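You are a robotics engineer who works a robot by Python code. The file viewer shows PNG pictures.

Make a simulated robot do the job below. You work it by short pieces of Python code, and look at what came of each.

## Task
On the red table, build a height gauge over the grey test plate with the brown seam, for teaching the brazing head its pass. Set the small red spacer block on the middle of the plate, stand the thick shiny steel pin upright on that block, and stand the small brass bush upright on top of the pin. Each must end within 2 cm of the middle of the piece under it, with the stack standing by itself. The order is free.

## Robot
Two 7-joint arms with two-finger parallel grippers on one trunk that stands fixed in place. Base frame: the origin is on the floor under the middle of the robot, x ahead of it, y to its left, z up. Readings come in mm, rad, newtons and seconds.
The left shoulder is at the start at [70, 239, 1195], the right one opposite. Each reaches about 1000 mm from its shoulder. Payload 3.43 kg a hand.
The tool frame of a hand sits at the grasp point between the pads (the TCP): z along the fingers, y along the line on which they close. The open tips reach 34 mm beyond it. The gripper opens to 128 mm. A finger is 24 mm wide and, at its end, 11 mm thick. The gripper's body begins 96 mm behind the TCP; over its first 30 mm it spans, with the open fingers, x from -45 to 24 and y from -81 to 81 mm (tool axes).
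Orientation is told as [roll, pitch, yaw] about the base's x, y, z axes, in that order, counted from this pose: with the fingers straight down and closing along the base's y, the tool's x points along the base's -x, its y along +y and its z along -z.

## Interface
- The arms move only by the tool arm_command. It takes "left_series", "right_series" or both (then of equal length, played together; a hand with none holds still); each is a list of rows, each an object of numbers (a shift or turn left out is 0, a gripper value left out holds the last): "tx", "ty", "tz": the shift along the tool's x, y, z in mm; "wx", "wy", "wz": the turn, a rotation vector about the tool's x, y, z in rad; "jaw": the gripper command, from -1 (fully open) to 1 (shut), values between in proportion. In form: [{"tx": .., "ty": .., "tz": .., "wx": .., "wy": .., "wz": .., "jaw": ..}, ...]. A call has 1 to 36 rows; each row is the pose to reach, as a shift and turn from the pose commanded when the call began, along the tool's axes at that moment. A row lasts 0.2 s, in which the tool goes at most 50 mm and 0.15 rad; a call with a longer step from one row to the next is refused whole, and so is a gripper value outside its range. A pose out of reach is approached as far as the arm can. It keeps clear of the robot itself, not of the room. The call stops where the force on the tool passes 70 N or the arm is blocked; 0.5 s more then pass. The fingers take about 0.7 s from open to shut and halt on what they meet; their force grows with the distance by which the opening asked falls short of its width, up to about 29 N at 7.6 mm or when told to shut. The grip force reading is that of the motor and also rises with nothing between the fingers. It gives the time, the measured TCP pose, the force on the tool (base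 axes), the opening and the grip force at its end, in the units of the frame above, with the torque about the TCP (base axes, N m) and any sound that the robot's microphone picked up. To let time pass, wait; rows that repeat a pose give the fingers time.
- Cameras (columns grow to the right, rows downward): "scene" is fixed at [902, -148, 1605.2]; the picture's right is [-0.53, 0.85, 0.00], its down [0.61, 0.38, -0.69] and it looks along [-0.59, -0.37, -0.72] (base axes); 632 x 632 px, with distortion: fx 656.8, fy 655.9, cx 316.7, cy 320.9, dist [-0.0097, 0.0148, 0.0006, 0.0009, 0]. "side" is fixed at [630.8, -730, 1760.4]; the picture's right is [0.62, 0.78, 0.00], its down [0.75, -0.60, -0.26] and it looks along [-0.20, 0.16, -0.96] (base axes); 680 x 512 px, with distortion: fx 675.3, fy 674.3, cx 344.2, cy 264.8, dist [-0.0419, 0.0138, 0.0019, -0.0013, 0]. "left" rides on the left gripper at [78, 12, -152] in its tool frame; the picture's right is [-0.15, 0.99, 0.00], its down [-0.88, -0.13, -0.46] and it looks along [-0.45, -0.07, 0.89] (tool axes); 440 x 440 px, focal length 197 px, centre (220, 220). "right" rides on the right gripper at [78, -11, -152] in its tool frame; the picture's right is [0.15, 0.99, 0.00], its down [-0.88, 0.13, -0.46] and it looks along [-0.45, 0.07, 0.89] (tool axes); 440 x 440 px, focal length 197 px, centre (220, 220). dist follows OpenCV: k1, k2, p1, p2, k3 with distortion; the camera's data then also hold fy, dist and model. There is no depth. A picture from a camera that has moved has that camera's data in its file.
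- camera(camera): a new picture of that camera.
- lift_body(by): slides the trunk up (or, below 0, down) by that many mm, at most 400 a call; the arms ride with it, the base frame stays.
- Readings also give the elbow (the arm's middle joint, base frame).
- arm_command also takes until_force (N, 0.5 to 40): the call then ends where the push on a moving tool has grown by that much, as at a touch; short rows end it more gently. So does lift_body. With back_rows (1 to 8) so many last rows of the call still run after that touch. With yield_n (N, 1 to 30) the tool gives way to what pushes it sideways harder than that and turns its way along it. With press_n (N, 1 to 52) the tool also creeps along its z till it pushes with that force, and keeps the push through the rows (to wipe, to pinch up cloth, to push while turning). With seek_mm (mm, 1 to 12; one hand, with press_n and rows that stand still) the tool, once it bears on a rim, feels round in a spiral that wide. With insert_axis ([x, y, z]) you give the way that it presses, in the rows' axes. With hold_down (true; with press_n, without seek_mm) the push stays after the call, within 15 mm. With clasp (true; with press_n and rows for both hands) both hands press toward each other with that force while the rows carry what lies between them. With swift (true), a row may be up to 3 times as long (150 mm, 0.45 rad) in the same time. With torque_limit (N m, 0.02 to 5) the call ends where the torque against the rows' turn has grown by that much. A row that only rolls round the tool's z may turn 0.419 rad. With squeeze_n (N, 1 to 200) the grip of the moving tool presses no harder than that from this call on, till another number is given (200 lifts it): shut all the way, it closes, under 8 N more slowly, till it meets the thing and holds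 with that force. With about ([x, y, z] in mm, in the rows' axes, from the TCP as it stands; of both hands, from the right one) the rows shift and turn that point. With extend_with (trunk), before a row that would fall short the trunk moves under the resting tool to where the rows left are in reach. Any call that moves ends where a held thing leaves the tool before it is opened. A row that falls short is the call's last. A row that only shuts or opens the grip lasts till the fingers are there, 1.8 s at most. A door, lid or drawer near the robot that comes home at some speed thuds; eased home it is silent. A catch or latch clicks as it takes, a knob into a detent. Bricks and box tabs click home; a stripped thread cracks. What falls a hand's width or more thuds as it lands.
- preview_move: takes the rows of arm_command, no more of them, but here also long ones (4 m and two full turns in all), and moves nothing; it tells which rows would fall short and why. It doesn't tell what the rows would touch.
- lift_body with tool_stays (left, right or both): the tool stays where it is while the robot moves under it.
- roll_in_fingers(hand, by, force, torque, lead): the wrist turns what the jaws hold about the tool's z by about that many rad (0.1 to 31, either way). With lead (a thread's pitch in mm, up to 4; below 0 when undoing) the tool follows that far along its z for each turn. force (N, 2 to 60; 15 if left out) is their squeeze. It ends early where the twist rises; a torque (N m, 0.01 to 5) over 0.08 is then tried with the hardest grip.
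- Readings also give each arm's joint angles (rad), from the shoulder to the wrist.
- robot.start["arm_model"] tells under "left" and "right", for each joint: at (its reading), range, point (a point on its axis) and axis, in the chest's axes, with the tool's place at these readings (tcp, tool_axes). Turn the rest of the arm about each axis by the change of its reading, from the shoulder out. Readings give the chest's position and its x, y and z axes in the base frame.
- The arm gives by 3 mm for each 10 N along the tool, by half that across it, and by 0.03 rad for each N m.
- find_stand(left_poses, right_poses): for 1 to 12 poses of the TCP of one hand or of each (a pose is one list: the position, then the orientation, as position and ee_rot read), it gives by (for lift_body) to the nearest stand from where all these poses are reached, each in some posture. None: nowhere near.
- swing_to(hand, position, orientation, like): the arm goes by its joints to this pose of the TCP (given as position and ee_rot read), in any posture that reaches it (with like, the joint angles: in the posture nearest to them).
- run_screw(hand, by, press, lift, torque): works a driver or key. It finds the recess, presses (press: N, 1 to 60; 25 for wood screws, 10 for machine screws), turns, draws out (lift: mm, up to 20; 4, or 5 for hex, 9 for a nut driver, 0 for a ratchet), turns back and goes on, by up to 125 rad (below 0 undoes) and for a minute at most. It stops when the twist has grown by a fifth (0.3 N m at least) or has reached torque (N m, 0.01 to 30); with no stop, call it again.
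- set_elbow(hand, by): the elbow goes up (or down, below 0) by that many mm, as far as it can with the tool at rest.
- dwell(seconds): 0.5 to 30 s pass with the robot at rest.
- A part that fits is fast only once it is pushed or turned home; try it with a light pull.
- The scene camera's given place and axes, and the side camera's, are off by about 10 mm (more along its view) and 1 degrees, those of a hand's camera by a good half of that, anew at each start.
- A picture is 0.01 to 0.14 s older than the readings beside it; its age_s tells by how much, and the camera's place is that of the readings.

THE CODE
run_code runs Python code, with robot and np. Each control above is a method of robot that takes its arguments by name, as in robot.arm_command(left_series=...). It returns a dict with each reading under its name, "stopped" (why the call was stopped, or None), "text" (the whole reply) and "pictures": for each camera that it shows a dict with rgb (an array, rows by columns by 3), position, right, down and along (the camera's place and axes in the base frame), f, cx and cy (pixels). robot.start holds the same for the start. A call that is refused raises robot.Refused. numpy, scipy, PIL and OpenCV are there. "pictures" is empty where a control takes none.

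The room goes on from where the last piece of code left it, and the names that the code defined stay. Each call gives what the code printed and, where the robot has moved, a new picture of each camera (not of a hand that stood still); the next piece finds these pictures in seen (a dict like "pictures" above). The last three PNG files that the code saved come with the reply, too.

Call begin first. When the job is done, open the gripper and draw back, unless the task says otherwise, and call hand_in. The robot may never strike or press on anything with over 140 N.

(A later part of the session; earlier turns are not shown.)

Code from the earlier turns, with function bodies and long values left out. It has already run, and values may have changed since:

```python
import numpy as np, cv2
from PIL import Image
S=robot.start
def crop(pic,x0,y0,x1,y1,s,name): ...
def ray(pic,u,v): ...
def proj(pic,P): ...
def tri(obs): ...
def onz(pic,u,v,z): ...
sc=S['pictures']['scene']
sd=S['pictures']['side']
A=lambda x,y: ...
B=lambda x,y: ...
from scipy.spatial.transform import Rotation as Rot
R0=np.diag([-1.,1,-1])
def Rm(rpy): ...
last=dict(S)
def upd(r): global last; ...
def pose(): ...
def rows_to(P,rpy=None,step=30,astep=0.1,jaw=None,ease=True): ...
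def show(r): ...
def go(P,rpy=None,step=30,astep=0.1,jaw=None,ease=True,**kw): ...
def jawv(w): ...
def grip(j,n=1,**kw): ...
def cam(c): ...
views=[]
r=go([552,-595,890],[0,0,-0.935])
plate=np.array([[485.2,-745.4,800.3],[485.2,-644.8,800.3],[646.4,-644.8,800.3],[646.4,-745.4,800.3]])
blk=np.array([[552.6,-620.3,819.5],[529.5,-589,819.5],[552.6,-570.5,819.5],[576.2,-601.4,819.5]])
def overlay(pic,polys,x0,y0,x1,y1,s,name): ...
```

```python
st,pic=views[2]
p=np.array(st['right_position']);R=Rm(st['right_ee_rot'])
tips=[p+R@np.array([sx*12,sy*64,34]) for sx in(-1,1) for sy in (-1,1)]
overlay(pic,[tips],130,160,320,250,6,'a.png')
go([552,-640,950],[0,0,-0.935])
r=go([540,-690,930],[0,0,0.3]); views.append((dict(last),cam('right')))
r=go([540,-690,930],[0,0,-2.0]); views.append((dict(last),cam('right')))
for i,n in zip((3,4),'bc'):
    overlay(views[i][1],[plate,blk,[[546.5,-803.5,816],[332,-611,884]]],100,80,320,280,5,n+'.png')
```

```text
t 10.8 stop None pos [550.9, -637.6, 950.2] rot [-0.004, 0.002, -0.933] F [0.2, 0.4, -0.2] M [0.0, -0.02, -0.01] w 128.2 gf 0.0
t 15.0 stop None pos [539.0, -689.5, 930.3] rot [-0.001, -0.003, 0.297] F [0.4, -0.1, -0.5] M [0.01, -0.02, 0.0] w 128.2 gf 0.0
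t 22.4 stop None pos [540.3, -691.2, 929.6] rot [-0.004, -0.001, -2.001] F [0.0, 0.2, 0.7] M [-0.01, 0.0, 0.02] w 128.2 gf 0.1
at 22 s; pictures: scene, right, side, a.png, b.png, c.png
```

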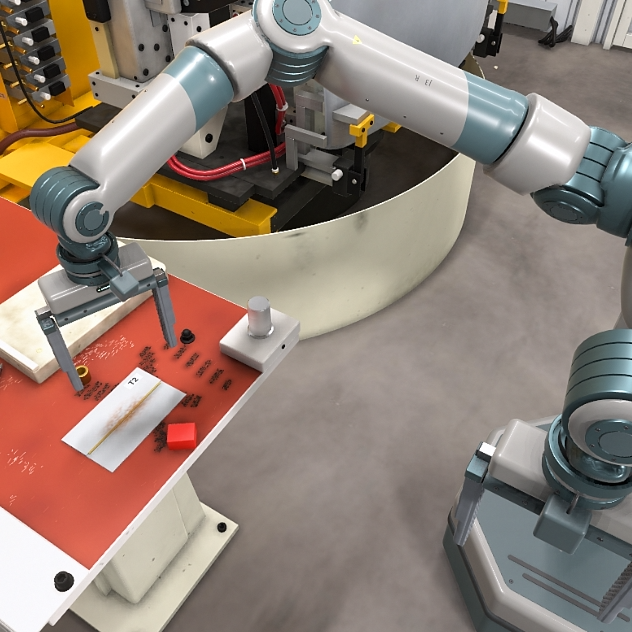

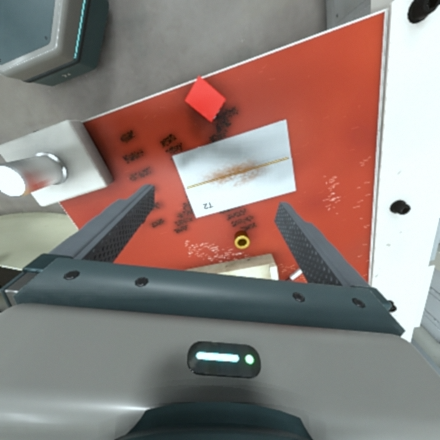

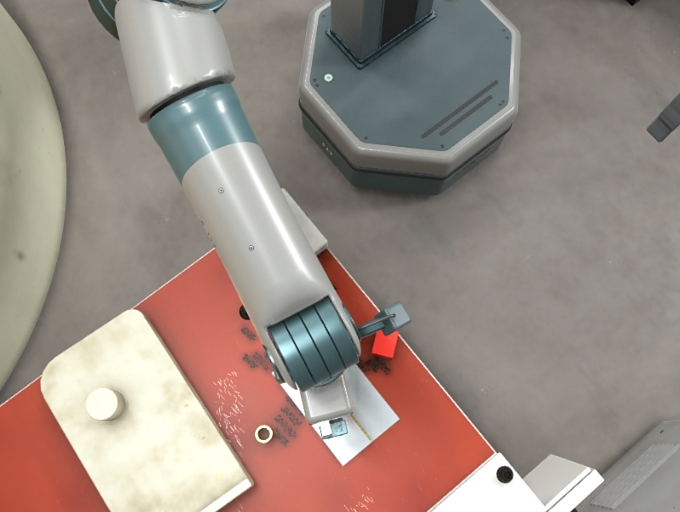

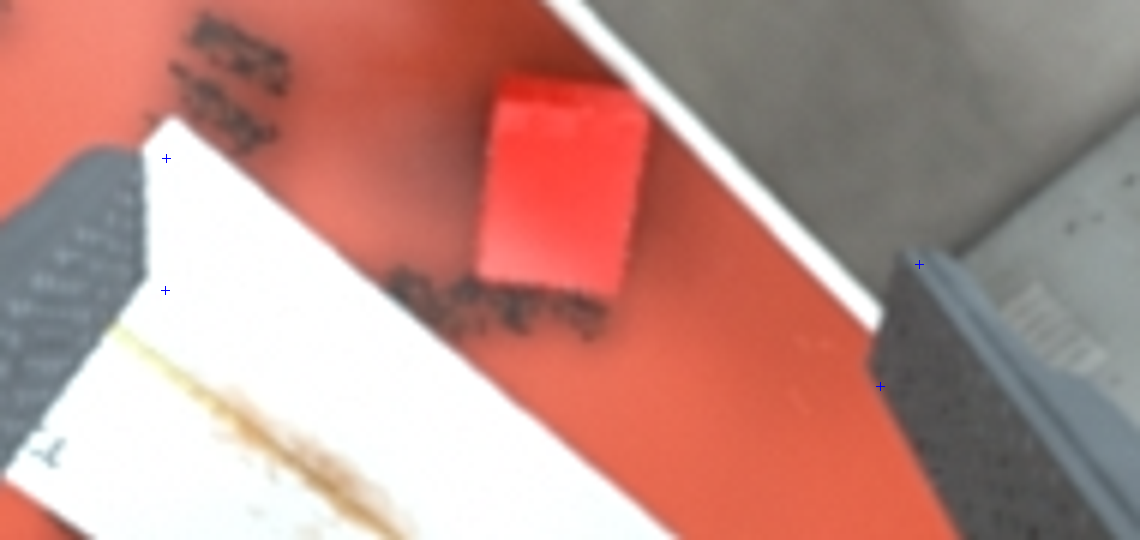

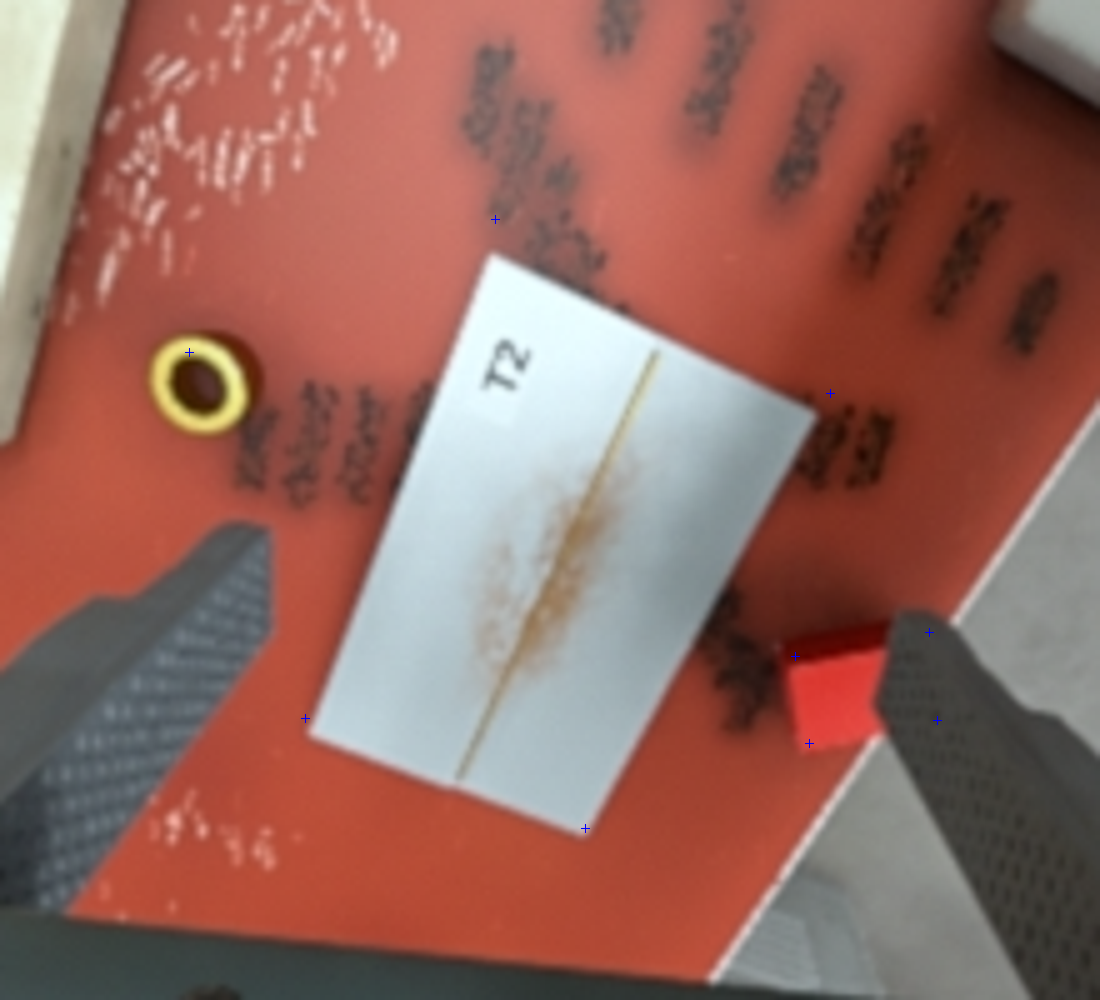

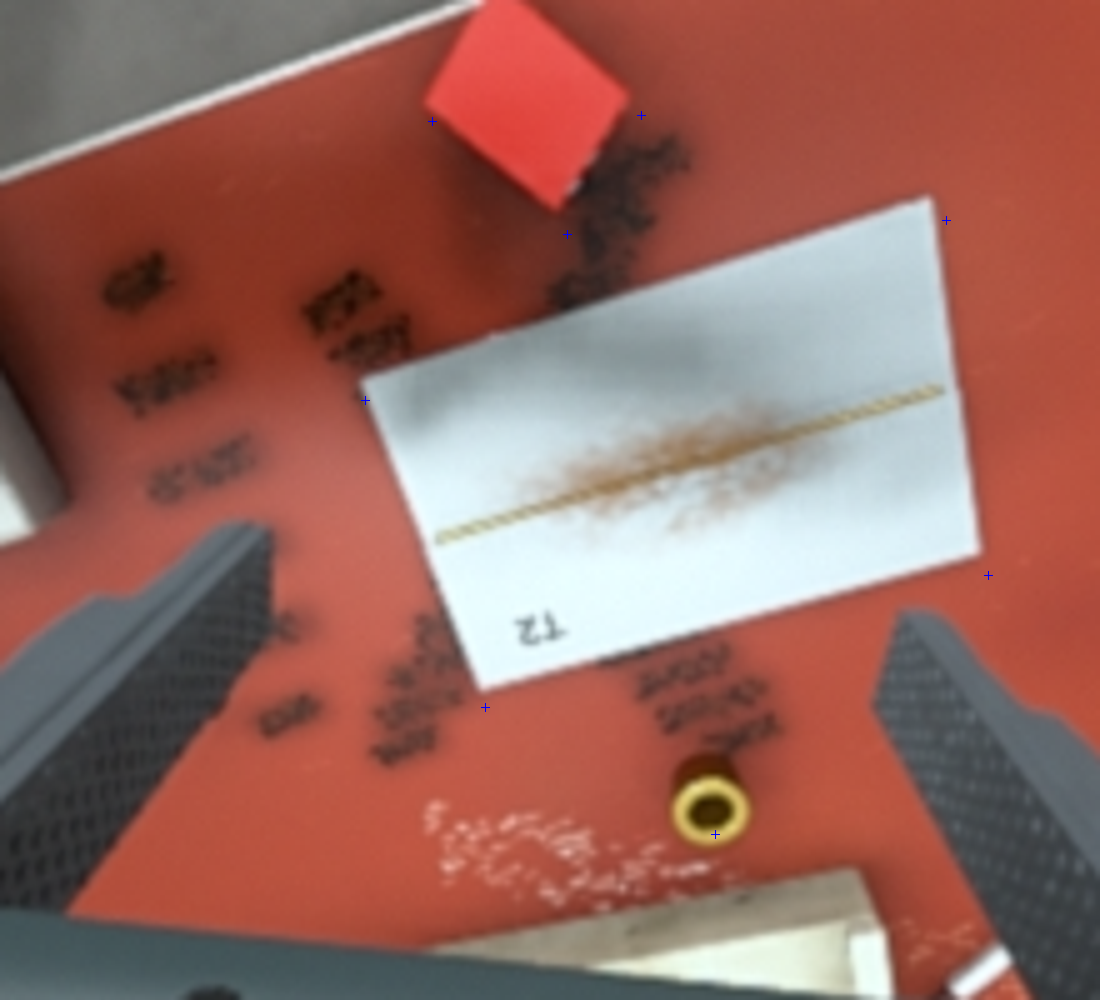

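```python
from scipy.optimize import least_squares
Z=lambda x,y:(100+x/5-.5,80+y/5-.5)
hobs={0:dict(pl1=(416,759),pl2=(584,593),pl3=(849,836),pl4=(681,966),bush=(436,936),r1=(751,685),r2=(776,590),r3=(853,598),r4=(828,693),w1=(362,453)),
1:dict(pl2=(345,436),pl3=(692,745),pl4=(508,904),bush=(205,868),r1=(551,546),r4=(643,556),r3=(664,432),r2=(567,424)),
2:dict(pl2=(294,496),pl3=(718,853),r1=(548,630),r4=(666,644),r3=(692,497),r2=(563,484)),
3:dict(pl1=(491,252),pl2=(819,412),pl3=(584,838),pl4=(308,735),bush=(199,384),r1=(787,668),r4=(803,752)),
4:dict(pl1=(481,691),pl2=(361,381),pl3=(932,196),pl4=(981,552),bush=(710,810),r2=(425,103),r1=(556,211),r4=(630,97))}
HO=[(i,k,Z(*v)) for i,d in hobs.items() for k,v in d.items()]
fobs={'pintop':[A(874,95),B(267,187)],'bush':[A(163,365),B(216,1056)],
'pl1':[A(390,348),B(248,811)],'pl2':[A(586,457),B(472,636)],'pl3':[A(290,769),B(759,995)],'pl4':[A(85,638),B(533,1184)],
'r1':[A(513,576),B(646,735)],'r2':[A(621,572),B(673,628)],'r3':[A(620,641),B(755,646)],'r4':[A(509,646),B(731,753)],
'w1':[A(720,250),B(287,430)],'w2':[A(890,335),B(470,287)],'w3':[A(1040,163),B(290,70)]}
tipobs=[((12,-64,34),(143,150)),((-12,-64,34),(148,278)),((12,64,34),(905,252)),((-12,64,34),(868,368))]
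def corr(pic,c):
    R=np.array([pic['right'],pic['down'],pic['along']]).T
    R2=R@Rot.from_rotvec(c[3:6]).as_matrix()
    q=dict(pic);q['position']=np.array(pic['position'])+R@c[:3];q['right'],q['down'],q['along']=R2.T
    return q
def solve(tipw=1):
    global CH,CS,CD,PT
    names=list(fobs);P0=np.array([tri(fobs[k])[0] for k in names])
    def res(x):
        ch,cs,cd=x[:6],x[6:12],x[12:18];P=dict(zip(names,x[18:].reshape(-1,3)));e=[]
        hv={i:corr(v[1],ch) for i,v in enumerate(views)}
        for i,k,uv in HO: e+=list((proj(hv[i],P[k])[0]-uv)/0.5)
        s1,s2=corr(sc,cs),corr(sd,cd)
        for k in names:
            e+=list((proj(s1,P[k])[0]-fobs[k][0][1:])/0.5);e+=list((proj(s2,P[k])[0]-fobs[k][1][1:])/0.5)
        st=views[2][0];p=np.array(st['right_position']);R=Rm(st['right_ee_rot'])
        for t,uv in tipobs: e+=list(tipw*(proj(hv[2],p+R@np.array(t))[0]-[130+uv[0]/6-.5,160+uv[1]/6-.5])/0.7)
        e+=list(ch/[4,4,4,.007,.007,.007])+list(cs/[8,8,14,.014,.014,.014])+list(cd/[8,8,14,.014,.014,.014])
        return np.array(e)
    s=least_squares(res,np.r_[np.zeros(18),P0.ravel()],x_scale=np.r_[([1]*3+[.002]*3)*3,np.ones(P0.size)])
    CH,CS,CD=s.x[:6],s.x[6:12],s.x[12:18];PT=dict(zip(names,s.x[18:].reshape(-1,3)))
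    print('rms',np.sqrt(np.mean(s.fun**2)),'max',abs(s.fun).max());print(CH.round(4),CS.round(4),CD.round(4))
    for k in names: print(k,PT[k].round(1))
np.set_printoptions(suppress=True,linewidth=150)
solve(0);solve(1)
```

```text
rms 0.5970740481703589 max 1.508847541055843
[ 0.8281 -1.2464 -2.7258 -0.0065  0.0103  0.0074] [-1.4754  4.3909  3.5091 -0.0005  0.0001 -0.0026] [ 0.3065 -3.3905 13.6446 -0.0039  0.005  -0.0061]
pintop [ 337.6 -607.8  883.6]
bush [ 550.6 -796.3  816.4]
pl1 [ 490.1 -739.7  802.2]
pl2 [ 489.3 -640.2  798.9]
pl3 [ 648.9 -639.3  800.7]
pl4 [ 649.5 -739.1  802.4]
r1 [ 555.6 -615.5  819.2]
r2 [ 533.  -585.2  818.4]
r3 [ 555.8 -566.6  818.7]
r4 [ 578.8 -597.2  819.9]
w1 [ 394.5 -648.1  823.7]
w2 [ 392.8 -565.2  822.1]
w3 [ 286.4 -565.8  823.4]
rms 0.7522873647647649 max 2.3450281241278503
[ 0.4202  0.8705 -2.9486 -0.003   0.0109  0.0095] [-3.4018  3.8936  6.5862 -0.0006  0.0009 -0.0012] [ 0.1423 -2.874  16.2123 -0.0037  0.0053 -0.0046]
pintop [ 338.7 -608.   885.2]
bush [ 550.4 -795.8  818.5]
pl1 [ 490.4 -739.4  804.5]
pl2 [ 489.7 -640.4  801.1]
pl3 [ 648.5 -639.8  802.7]
pl4 [ 648.8 -739.1  804.4]
r1 [ 555.7 -616.   821.3]
r2 [ 533.1 -585.9  820.3]
r3 [ 556.  -567.2  820.7]
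r4 [ 578.8 -597.9  821.9]
w1 [ 395.1 -648.2  825.3]
w2 [ 393.6 -565.7  824. ]
w3 [ 287.8 -566.1  825.3]
at 22 s; pictures: none, as the robot has not moved
```

```python
go([569.3,-689.6,900],[0,0,0.0],jaw=1,astep=0.13)
def touch(dz,f=2.0,st=1.0,**kw):
    p,R=pose();n=int(min(36,np.ceil(dz/st)))
    rows=[dict(zip(['tx','ty','tz'],[float(x) for x in R.T@np.array([0,0,-dz*i/n])])) for i in range(1,n+1)]
    r=upd(robot.arm_command(right_series=rows,until_force=f,**kw));show(r);return r
go([569.3,-689.6,850],[0,0,0.0])
r=touch(22);print(r['text'])
```

```text
t 27.5 stop None pos [571.1, -689.3, 900.6] rot [0.0, 0.002, 0.001] F [0.5, -0.4, -0.5] M [-0.01, -0.01, -0.01] w 0.0 gf 20.2
t 28.6 stop None pos [569.7, -688.6, 848.6] rot [-0.002, 0.002, 0.001] F [-0.3, 1.0, -0.1] M [-0.01, 0.05, 0.01] w 0.0 gf 20.3
t 32.0 stop stopped in row 14 (right hand): the force on the tool changed by as much as was asked; the commanded pose now lies on the row's line, as far along as the tool got pos [569.5, -690.1, 837.8] rot [-0.002, 0.0, 0.001] F [0.5, -0.7, 0.4] M [-0.02, -0.02, 0.0] w 0.0 gf 20.4
time_s: 32.0
left_position: [578.6, -112.5, 1018.9]
left_ee_rot: [0.002, 0.002, -0.001]
left_force: [0.2, -0.2, -0.4]
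left_moment: [0.02, 0.03, 0.02]
left_width: 127.9
left_finger_force: 0.1
left_joint angles: [1.763, 0.003, -1.391, 1.381, 1.728, -1.78, 1.41]
left_elbow: [490.1, 210.4, 1182.7]
right_position: [569.5, -690.1, 837.8]
right_ee_rot: [-0.002, 0.0, 0.001]
right_force: [0.5, -0.7, 0.4]
right_moment: [-0.02, -0.02, 0.0]
right_width: 0.0
right_finger_force: 20.4
right_joint angles: [-0.96, 2.03, 0.483, 1.216, 2.021, -1.19, -0.129]
right_elbow: [254.5, -615.9, 1187.7]
right joints allow a turn about the tool's z of: [3.491, -2.793]
trunk travel left (down, up): [-576.0, 364.0]
chest position: [4.7, -3.0, 1094.8]
chest axes: [[1.0, 0.0, -0.0042], [0.0, 1.0, 0.0026], [0.0042, -0.0026, 1.0]]
stopped in row 14 (right hand): the force on the tool changed by as much as was asked; the commanded pose now lies on the row's line, as far along as the tool got
at 32 s; pictures: scene, right, side
```

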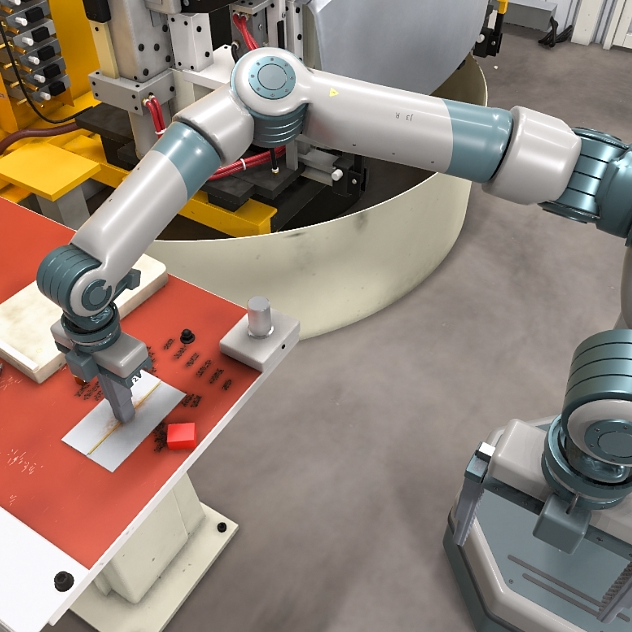

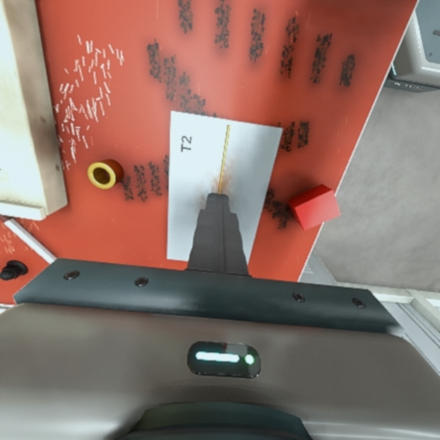

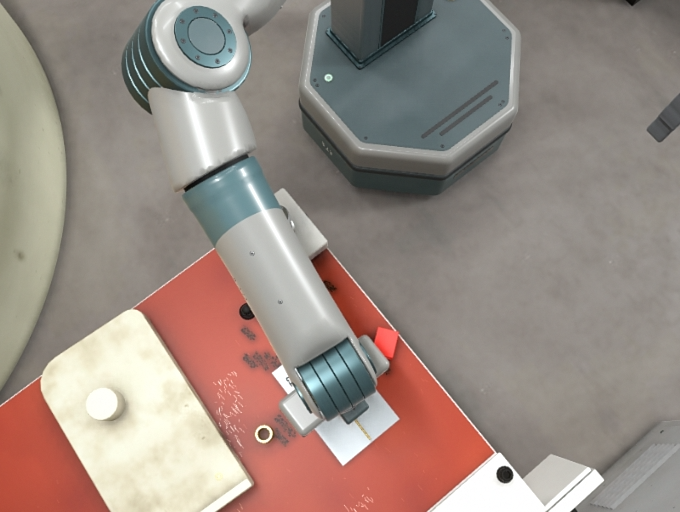

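```python
r=touch(4,f=4,st=0.5)
for (x,y) in [(569.3,-662),(569.3,-717),(620,-612)]:
    p,_=pose(); go([p[0],p[1],850],[0,0,0]); go([x,y,848],[0,0,0]); go([x,y,842],[0,0,0])
    print('probe',x,y); r=touch(14,f=4,st=0.6)
p,_=pose(); go([p[0],p[1],900],[0,0,0])
```

```text
t 33.8 stop stopped in row 7 (right hand): the force on the tool changed by as much as was asked; the commanded pose now lies on the row's line, as far along as the tool got pos [568.7, -687.6, 837.0] rot [-0.002, 0.002, 0.001] F [-0.4, -0.5, 0.3] M [0.02, 0.01, -0.01] w 0.0 gf 19.4
t 34.7 stop None pos [568.8, -688.7, 851.2] rot [0.004, -0.008, 0.001] F [0.0, -0.5, 0.3] M [-0.01, 0.01, -0.01] w 0.0 gf 20.1
t 35.6 stop None pos [569.9, -661.2, 849.6] rot [0.001, 0.003, -0.001] F [-0.2, -0.8, -0.7] M [0.01, 0.02, 0.01] w 0.0 gf 20.5
t 36.2 stop None pos [568.2, -663.3, 840.4] rot [0.001, 0.005, -0.001] F [0.4, 0.4, 0.0] M [-0.02, 0.0, 0.03] w 0.0 gf 19.9
probe 569.3 -662
t 39.2 stop stopped in row 13 (right hand): the force on the tool changed by as much as was asked; the commanded pose now lies on the row's line, as far along as the tool got pos [569.9, -664.1, 833.8] rot [0.001, 0.005, -0.001] F [-0.8, -0.1, 2.5] M [-0.03, 0.04, 0.01] w 0.0 gf 20.1
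t 40.1 stop None pos [568.2, -663.1, 851.1] rot [-0.006, 0.0, 0.0] F [0.0, 0.5, -0.7] M [0.02, -0.01, 0.02] w 0.0 gf 20.1
t 41.3 stop None pos [570.7, -715.3, 850.0] rot [0.001, -0.006, 0.002] F [1.5, 0.1, -0.5] M [0.0, -0.02, 0.0] w 0.0 gf 20.8
t 41.9 stop None pos [569.4, -719.4, 841.7] rot [-0.002, 0.002, 0.001] F [-0.6, 0.5, 0.6] M [-0.02, 0.01, 0.0] w 0.0 gf 20.1
probe 569.3 -717
t 44.5 stop stopped in row 10 (right hand): the force on the tool changed by as much as was asked; the commanded pose now lies on the row's line, as far along as the tool got pos [568.8, -717.7, 837.4] rot [-0.002, 0.002, 0.001] F [-2.0, 0.4, 2.9] M [0.08, -0.01, 0.04] w 0.0 gf 20.0
t 45.3 stop None pos [567.7, -719.6, 848.4] rot [0.002, -0.002, -0.005] F [0.0, 0.5, 0.5] M [-0.03, 0.01, 0.03] w 0.0 gf 20.7
t 47.1 stop None pos [620.8, -612.2, 848.6] rot [0.001, 0.002, 0.005] F [-0.3, 0.2, -0.4] M [0.02, 0.04, 0.01] w 0.0 gf 19.7
t 47.7 stop None pos [619.9, -611.0, 842.6] rot [0.003, 0.003, -0.003] F [0.0, 0.2, -0.1] M [0.02, -0.03, 0.0] w 0.0 gf 20.1
probe 620 -612
t 52.2 stop stopped in row 20 (right hand): the force on the tool changed by as much as was asked; the commanded pose now lies on the row's line, as far along as the tool got pos [618.7, -610.7, 834.8] rot [0.003, 0.003, -0.003] F [-1.2, 0.1, 1.6] M [-0.01, 0.07, 0.02] w 0.0 gf 20.5
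t 53.6 stop None pos [618.7, -611.0, 899.3] rot [-0.006, -0.002, -0.003] F [-0.2, 0.8, -0.2] M [0.0, 0.01, -0.01] w 0.0 gf 20.3
at 54 s; pictures: scene, right, side
```

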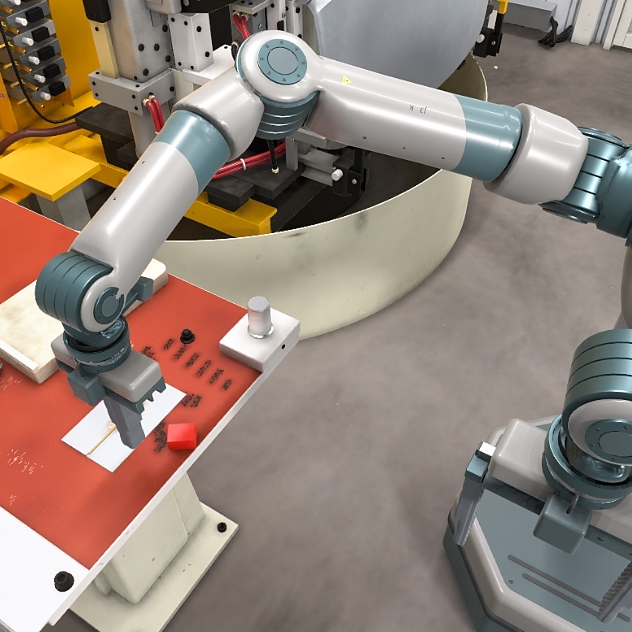

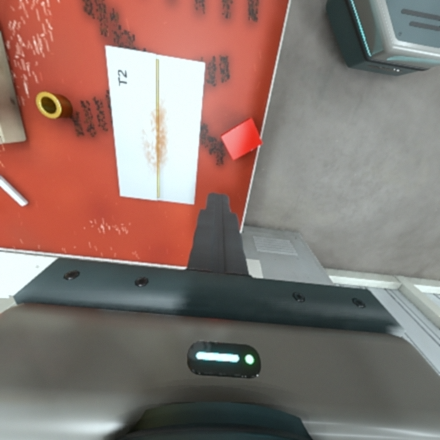

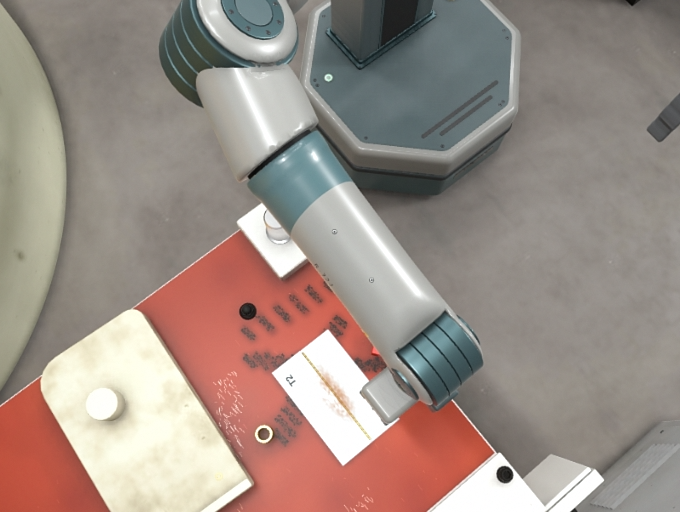

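```python
import io,contextlib
def quiet(f,*a,**k):
    with contextlib.redirect_stdout(io.StringIO()): return f(*a,**k)
quiet(go,[600,-660,870],[0,0,0])
out=[]
for (x,y) in [(569.3,-656),(569.3,-667),(569.3,-674),(569.3,-681),(569.3,-694),(569.3,-706),(569.3,-724),(600,-660),(600,-715),(540,-715),(540,-660)]:
    quiet(go,[x,y,846],[0,0,0]); 
    r=quiet(touch,16,f=4,st=0.6); out.append((r['right_position'],r['right_force']));print((x,y),r['right_position'],r['right_force'],(r['stopped'] or '')[:18])
    p,_=pose(); quiet(go,[p[0],p[1],847],[0,0,0])
p,_=pose(); go([569,-640,900],[0,0,0])
```

```text
Traceback (most recent call last):
  File "code12", line 9, in <module>
    r=quiet(touch,16,f=4,st=0.6); out.append((r['right_position'],r['right_force']));print((x,y),r['right_position'],r['right_force'],(r['stopped'] or '')[:18])
TypeError: quiet() got multiple values for argument 'f'
at 56 s; pictures: scene, right, side
```

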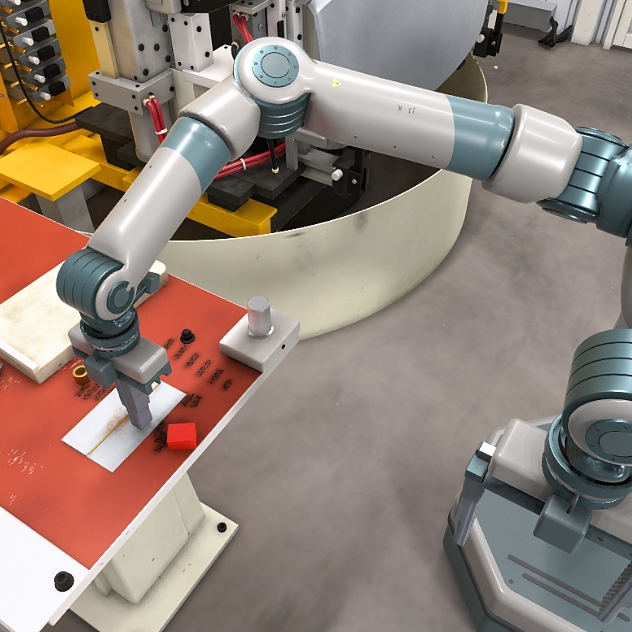

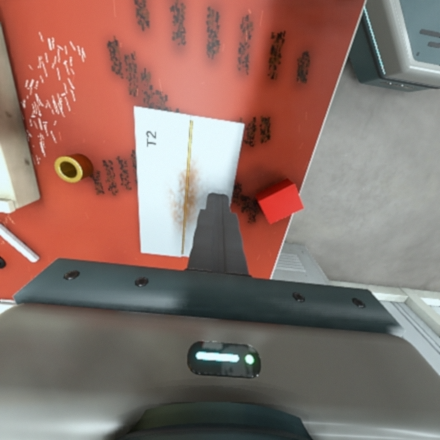

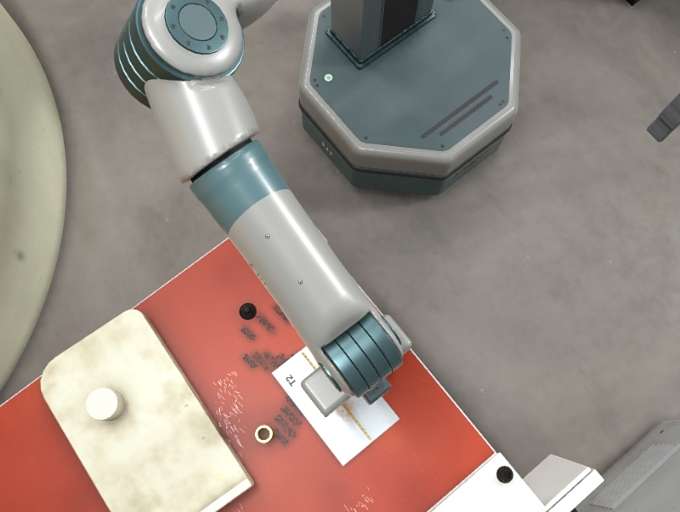

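```python
def quiet(fn,*a,**k):
    with contextlib.redirect_stdout(io.StringIO()): return fn(*a,**k)
out=[]
for (x,y) in [(569.3,-656),(569.3,-667),(569.3,-674),(569.3,-681),(569.3,-694),(569.3,-706),(569.3,-724),(600,-660),(600,-715),(540,-715),(540,-660)]:
    quiet(go,[x,y,846],[0,0,0]); 
    r=quiet(touch,16,f=4,st=0.6); out.append((r['right_position'],r['right_force']));print((x,y),r['right_position'],r['right_force'],(r['stopped'] or '')[:18])
    p,_=pose(); quiet(go,[p[0],p[1],847],[0,0,0])
p,_=pose(); go([569,-640,900],[0,0,0])
```

```text
(569.3, -656) [569.9, -653.2, 835.7] [1.2, -0.4, 1.7] stopped in row 24 
(569.3, -667) [569.4, -668.7, 836.6] [-0.3, -0.4, 2.0] stopped in row 23 
(569.3, -674) [569.1, -674.5, 835.4] [-1.6, 0.8, 3.1] stopped in row 22 
(569.3, -681) [570.3, -680.3, 837.9] [-0.9, 0.6, 0.8] stopped in row 21 
(569.3, -694) [571.2, -694.5, 838.3] [0.5, 0.8, 1.7] stopped in row 21 
(569.3, -706) [570.6, -704.5, 838.0] [1.3, -1.3, 1.9] stopped in row 18 
(569.3, -724) [569.3, -724.3, 838.6] [-0.2, -0.8, 1.6] stopped in row 18 
(600, -660) [600.9, -659.7, 835.1] [-0.3, -0.2, 0.1] stopped in row 24 
(600, -715) [599.4, -714.8, 837.7] [-0.6, 0.4, 2.4] stopped in row 19 
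(540, -715) [540.5, -715.0, 837.6] [-1.7, 0.8, 1.9] stopped in row 18 
(540, -660) [538.7, -660.9, 836.5] [-1.1, 1.1, 2.4] stopped in row 26 
t 128.8 stop None pos [568.6, -639.5, 899.5] rot [0.003, 0.001, 0.0] F [-0.2, -0.9, -0.7] M [0.01, 0.01, -0.01] w 0.0 gf 19.8
at 129 s; pictures: scene, right, side
```

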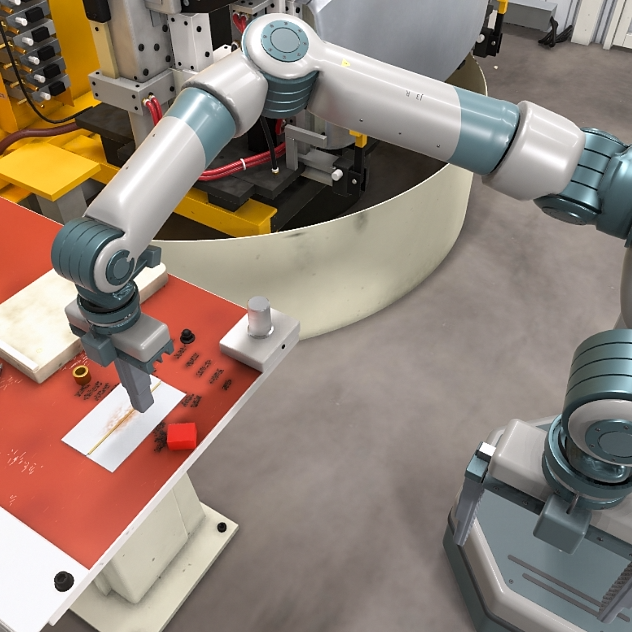

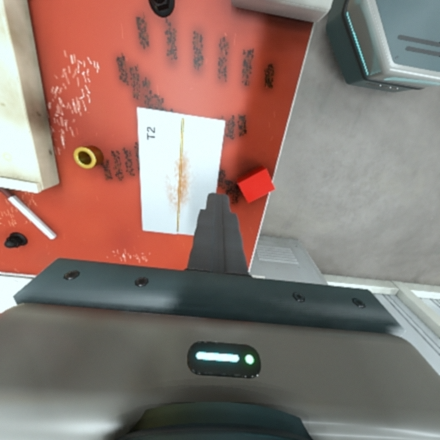

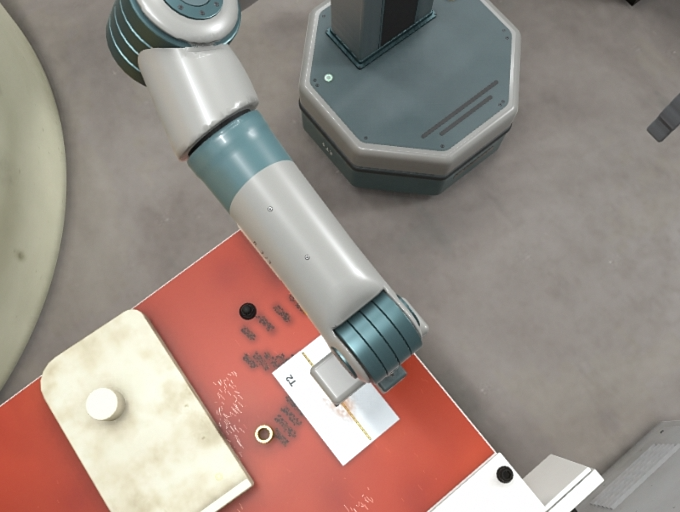

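```python
bc=np.mean([PT[k] for k in('r1','r2','r3','r4')],0);print(bc)
go([bc[0],bc[1],890],[0,0,-0.93],jaw=jawv(60))
go([bc[0],bc[1],862],[0,0,-0.93])
pic=corr(cam('right'),CH)
overlay(pic,[[PT[k] for k in('r1','r2','r3','r4')],[[bc[0],bc[1],820]]],160,140,290,260,7,'a.png')
```

```text
[ 555.90793537 -591.74414366  821.04868103]
t 131.9 stop None pos [556.6, -591.2, 889.2] rot [0.0, 0.003, -0.927] F [-0.8, -0.2, -0.3] M [0.04, -0.01, -0.02] w 60.2 gf 0.0
t 133.0 stop None pos [554.9, -591.2, 863.1] rot [-0.003, -0.004, -0.937] F [0.3, -0.3, -0.6] M [0.02, -0.01, -0.01] w 60.2 gf 0.1
at 133 s; pictures: scene, right, side, a.png
```

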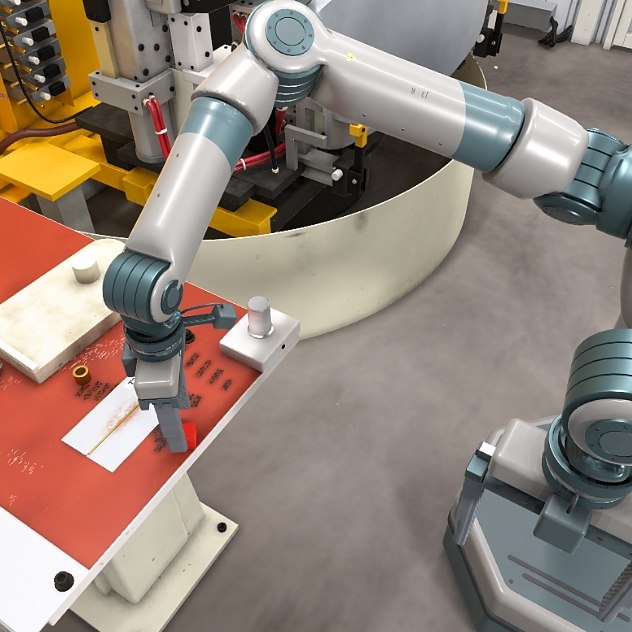

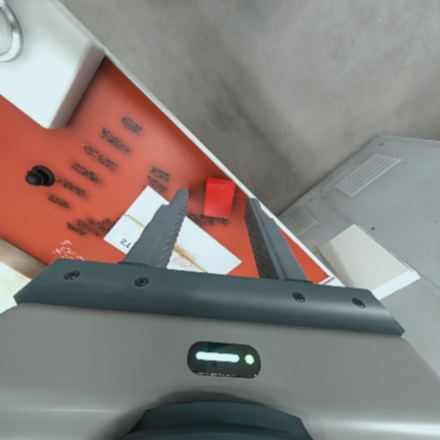

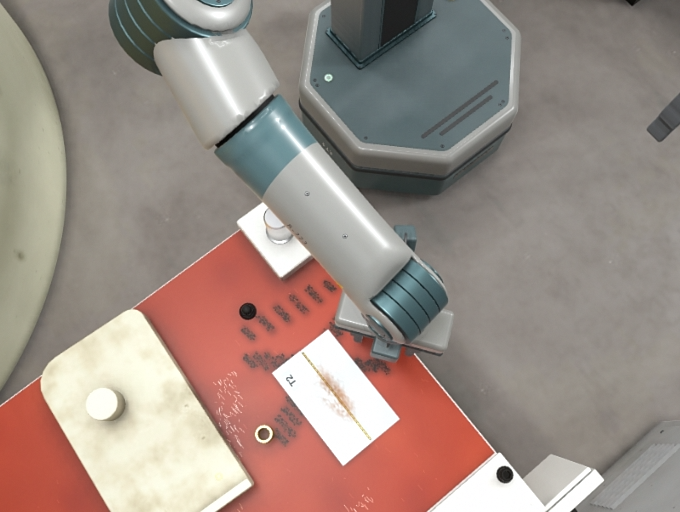

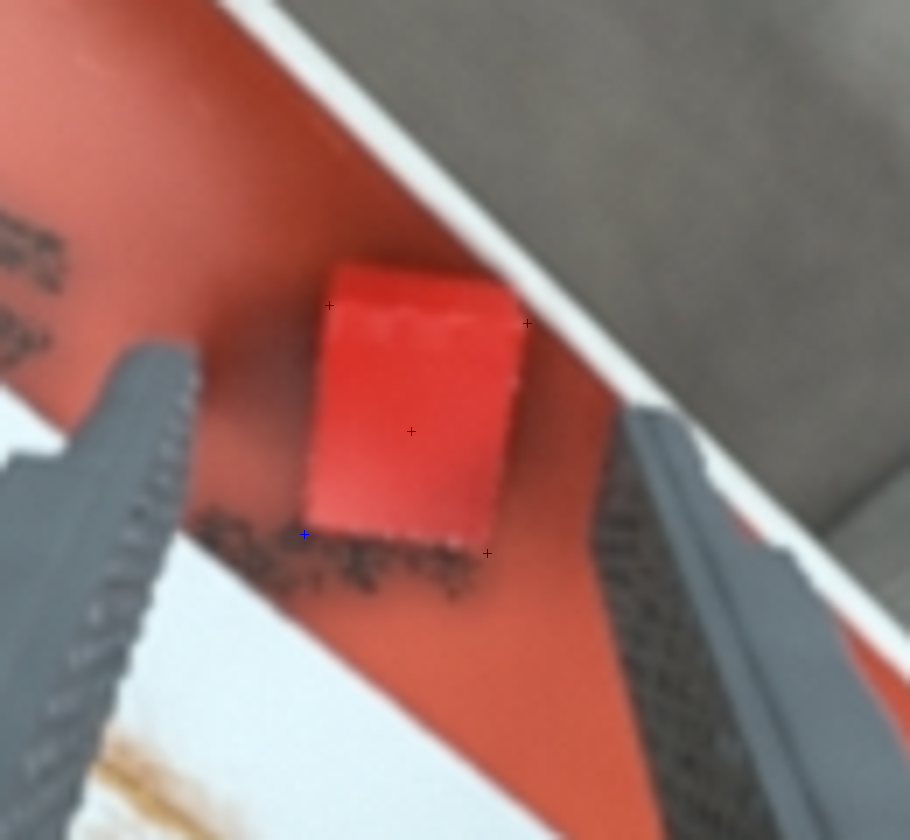

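```python
go([bc[0],bc[1],839],[0,0,-0.93],step=5,until_force=5)
grip(1,squeeze_n=15)
zb_grip=last['right_position'][2]
p,_=pose()
go([p[0],p[1],885],[0,0,-0.93],step=12)
pic=corr(cam('right'),CH)
p,R=pose()
overlay(pic,[[p+R@np.array([sx*19,sy*15,18]) for sx in(-1,1) for sy in(-1,1)]],160,140,290,260,7,'a.png')
```

```text
t 135.0 stop None pos [557.0, -592.0, 839.2] rot [-0.006, 0.0, -0.928] F [0.2, 0.3, -0.4] M [-0.03, 0.0, -0.03] w 60.2 gf 0.1
t 136.9 stop None pos [557.1, -592.3, 838.8] rot [-0.002, 0.005, -0.927] F [0.5, 0.2, 0.5] M [-0.01, 0.06, -0.01] w 29.4 gf 14.0
t 138.6 stop None pos [558.2, -591.0, 885.7] rot [-0.002, -0.002, -0.928] F [-0.5, -0.2, -0.3] M [0.0, -0.02, -0.01] w 29.4 gf 14.1
at 139 s; pictures: scene, right, side, a.png
```

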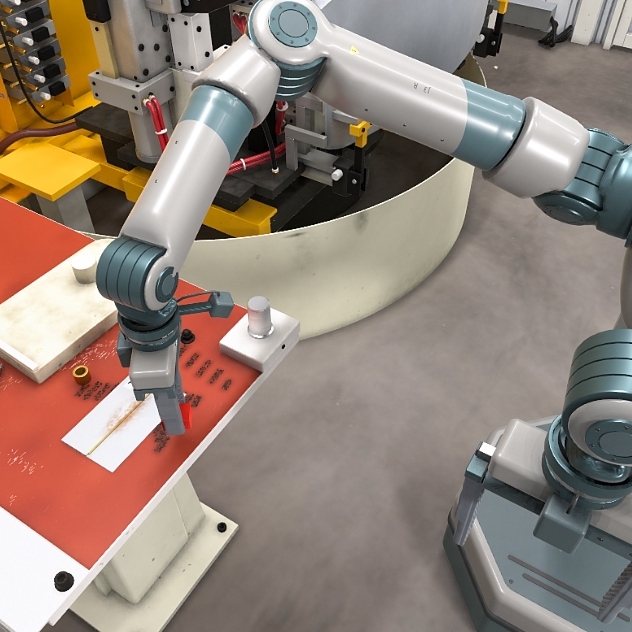

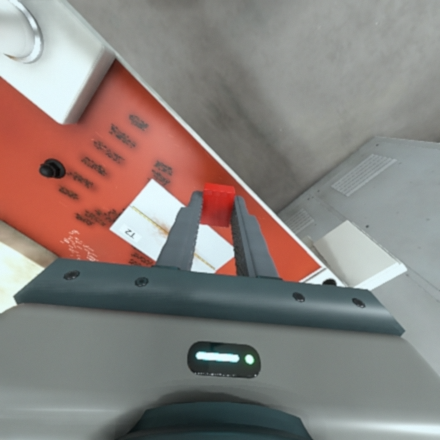

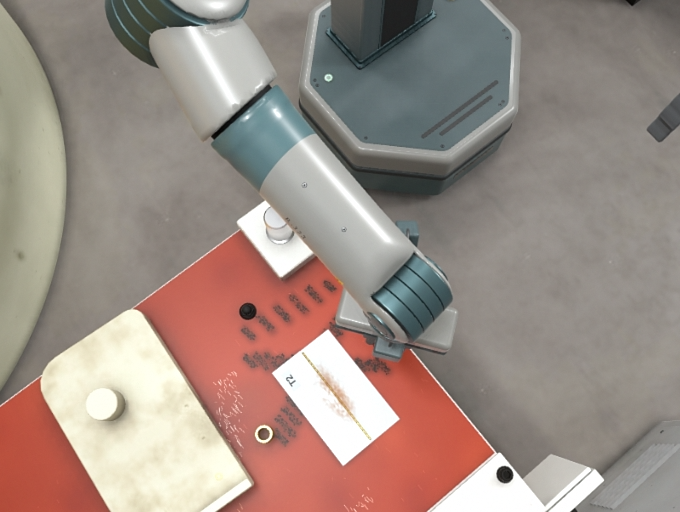

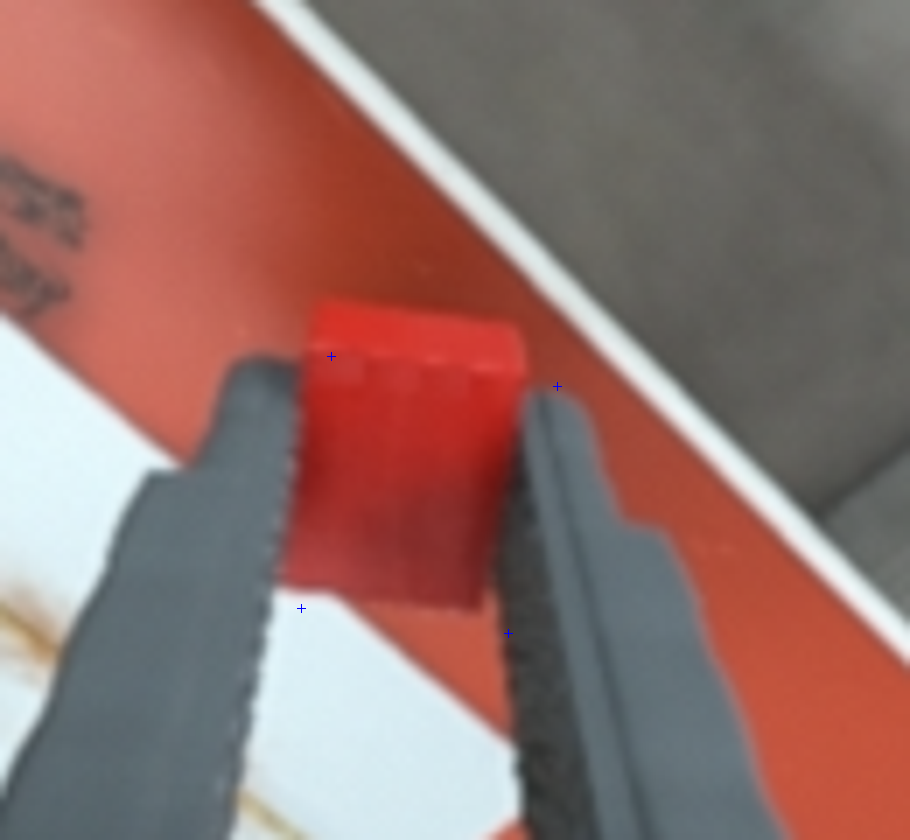

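```python
def camtool(st,pic):
    p=np.array(st['right_position']);R=Rm(st['right_ee_rot'])
    return (R.T@(pic['position']-p)).round(1),(R.T@pic['along']).round(4),(R.T@pic['right']).round(4)
for st,pc in views: print(camtool(st,pc))
r=robot.camera(camera='right');print(r['text']);print(camtool(last,r['pictures']['right']),last['right_position'],last['right_ee_rot'])
print(camtool(last,seen['right']))
```

```text
(array([  78.7,  -11.1, -151. ]), array([-0.452 ,  0.0669,  0.8895]), array([ 0.1454,  0.9894, -0.0005]))
(array([  78.9,  -13.2, -152.1]), array([-0.4511,  0.066 ,  0.89  ]), array([0.1475, 0.9891, 0.0013]))
(array([  79. ,  -11.4, -154.1]), array([-0.4509,  0.0677,  0.8899]), array([ 0.1478,  0.989 , -0.0003]))
(array([  76.5,  -11.3, -152.1]), array([-0.4496,  0.0672,  0.8908]), array([ 0.1458,  0.9893, -0.001 ]))
(array([  78.5,  -11. , -152.9]), array([-0.4513,  0.0671,  0.8898]), array([ 0.1458,  0.9893, -0.0007]))
taken
(array([  77.2,  -13.9, -151.1]), array([-0.45  ,  0.0654,  0.8907]), array([0.1465, 0.9891, 0.0014])) [558.2, -591.0, 885.7] [-0.002, -0.002, -0.928]
(array([  77.2,  -13.9, -151.1]), array([-0.45  ,  0.0654,  0.8907]), array([0.1465, 0.9891, 0.0014]))
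at 139 s; pictures: none, as the robot has not moved
```

```python
go([569.3,-699,875],[0,0,0.0])
go([569.3,-699,850],[0,0,0.0],step=10)
pic=corr(cam('right'),CH)
overlay(pic,[[PT[k] for k in('pl1','pl2','pl3','pl4')],[[x,-689.6,803] for x in (490,510,530,550)]],150,100,300,270,6,'a.png')
```

```text
t 142.1 stop None pos [569.7, -700.9, 873.9] rot [0.0, -0.008, -0.004] F [1.0, 0.4, -0.2] M [0.02, 0.02, -0.02] w 29.4 gf 13.7
t 143.3 stop None pos [567.8, -698.3, 850.3] rot [-0.004, 0.005, -0.004] F [-0.2, 0.0, -0.7] M [0.01, -0.04, 0.0] w 29.4 gf 14.0
at 143 s; pictures: scene, right, side, a.png
```

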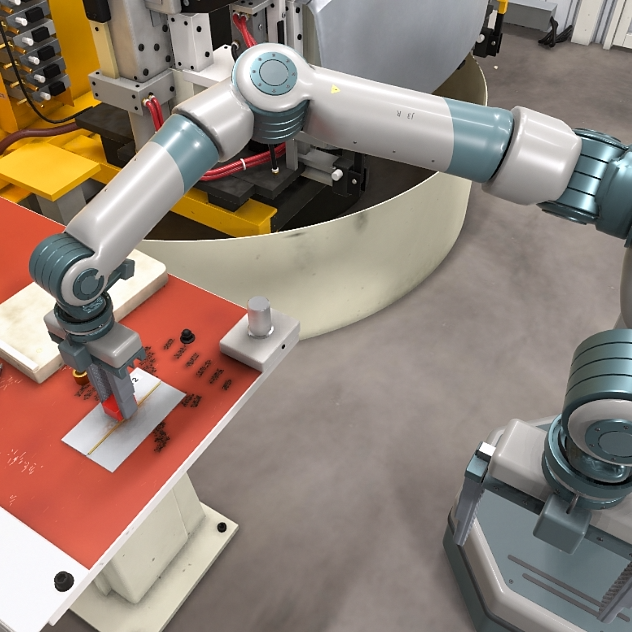

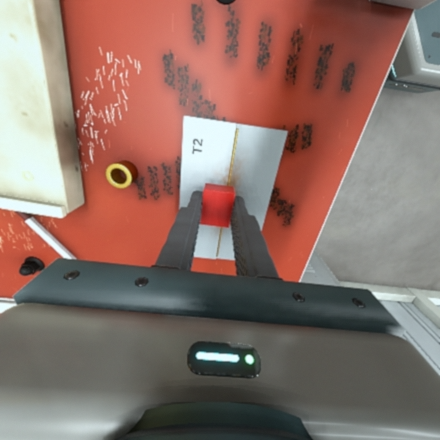

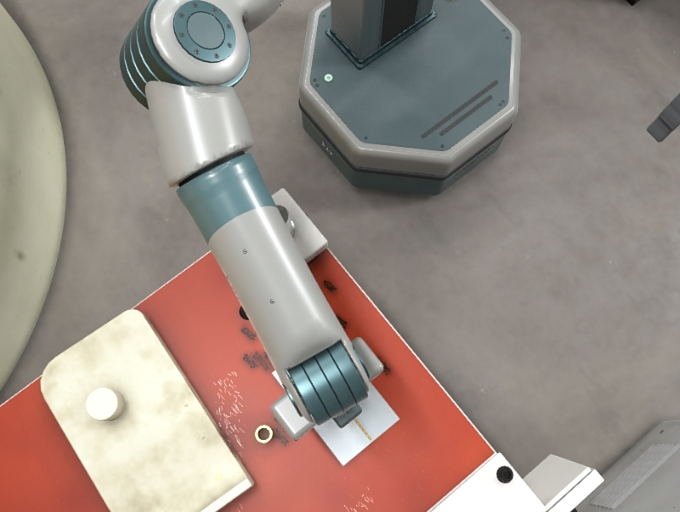

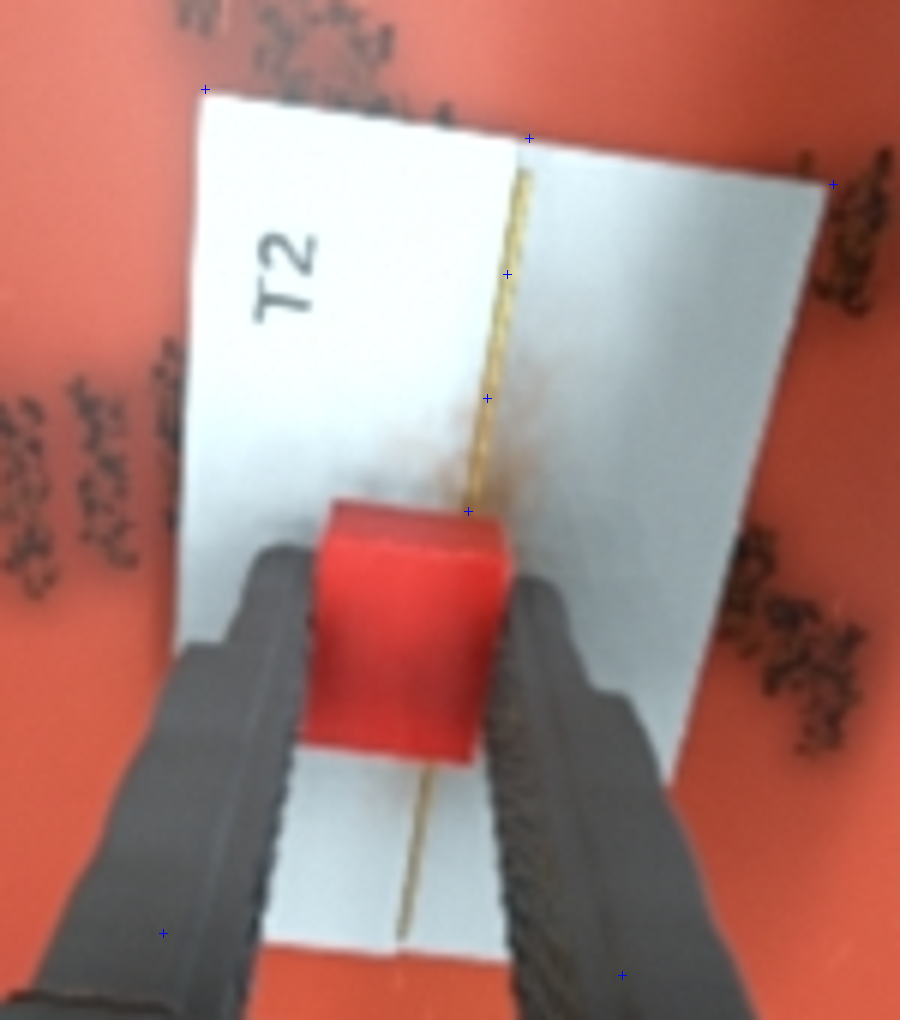

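```python
def rel(d,n=3,**kw):
    p,R=pose()
    rows=[dict(zip(['tx','ty','tz'],[float(x) for x in R.T@np.array(d)*(3*(i/n)**2-2*(i/n)**3)])) for i in range(1,n+1)]
    r=upd(robot.arm_command(right_series=rows,**kw));show(r);return r
rel([0.5,-1,-2])
r=touch(12,f=3,st=0.5)
if r['stopped']:
    r=upd(robot.arm_command(right_series=[{'jaw':jawv(w)} for w in (33,37,42,48,55,55)]));show(r)
    rel([0,0,50],n=6)
    pic=corr(cam('right'),CH)
    overlay(pic,[[PT[k] for k in('pl1','pl2','pl3','pl4')],[[569.3+sx*19.2,-699.5+sy*15,824.5] for sx in(-1,1) for sy in(-1,1)]],150,100,300,270,6,'a.png')
```

```text
t 144.3 stop None pos [567.3, -700.4, 848.7] rot [-0.004, 0.005, -0.004] F [-0.3, 0.1, 0.1] M [0.02, -0.01, 0.04] w 29.4 gf 14.7
t 147.8 stop stopped in row 15 (right hand): the force on the tool changed by as much as was asked; the commanded pose now lies on the row's line, as far along as the tool got pos [569.2, -700.1, 842.8] rot [0.004, 0.002, -0.003] F [0.5, -0.2, 1.8] M [0.08, -0.04, 0.01] w 29.4 gf 13.8
t 149.2 stop None pos [568.2, -701.6, 842.0] rot [-0.003, 0.003, 0.004] F [-0.3, -0.1, 0.2] M [0.01, 0.01, 0.02] w 54.6 gf 0.0
t 150.8 stop None pos [567.7, -698.3, 891.8] rot [-0.003, 0.001, 0.004] F [-0.2, 0.2, -0.2] M [0.0, -0.02, 0.01] w 54.6 gf 0.0
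at 151 s; pictures: scene, right, side, a.png
```

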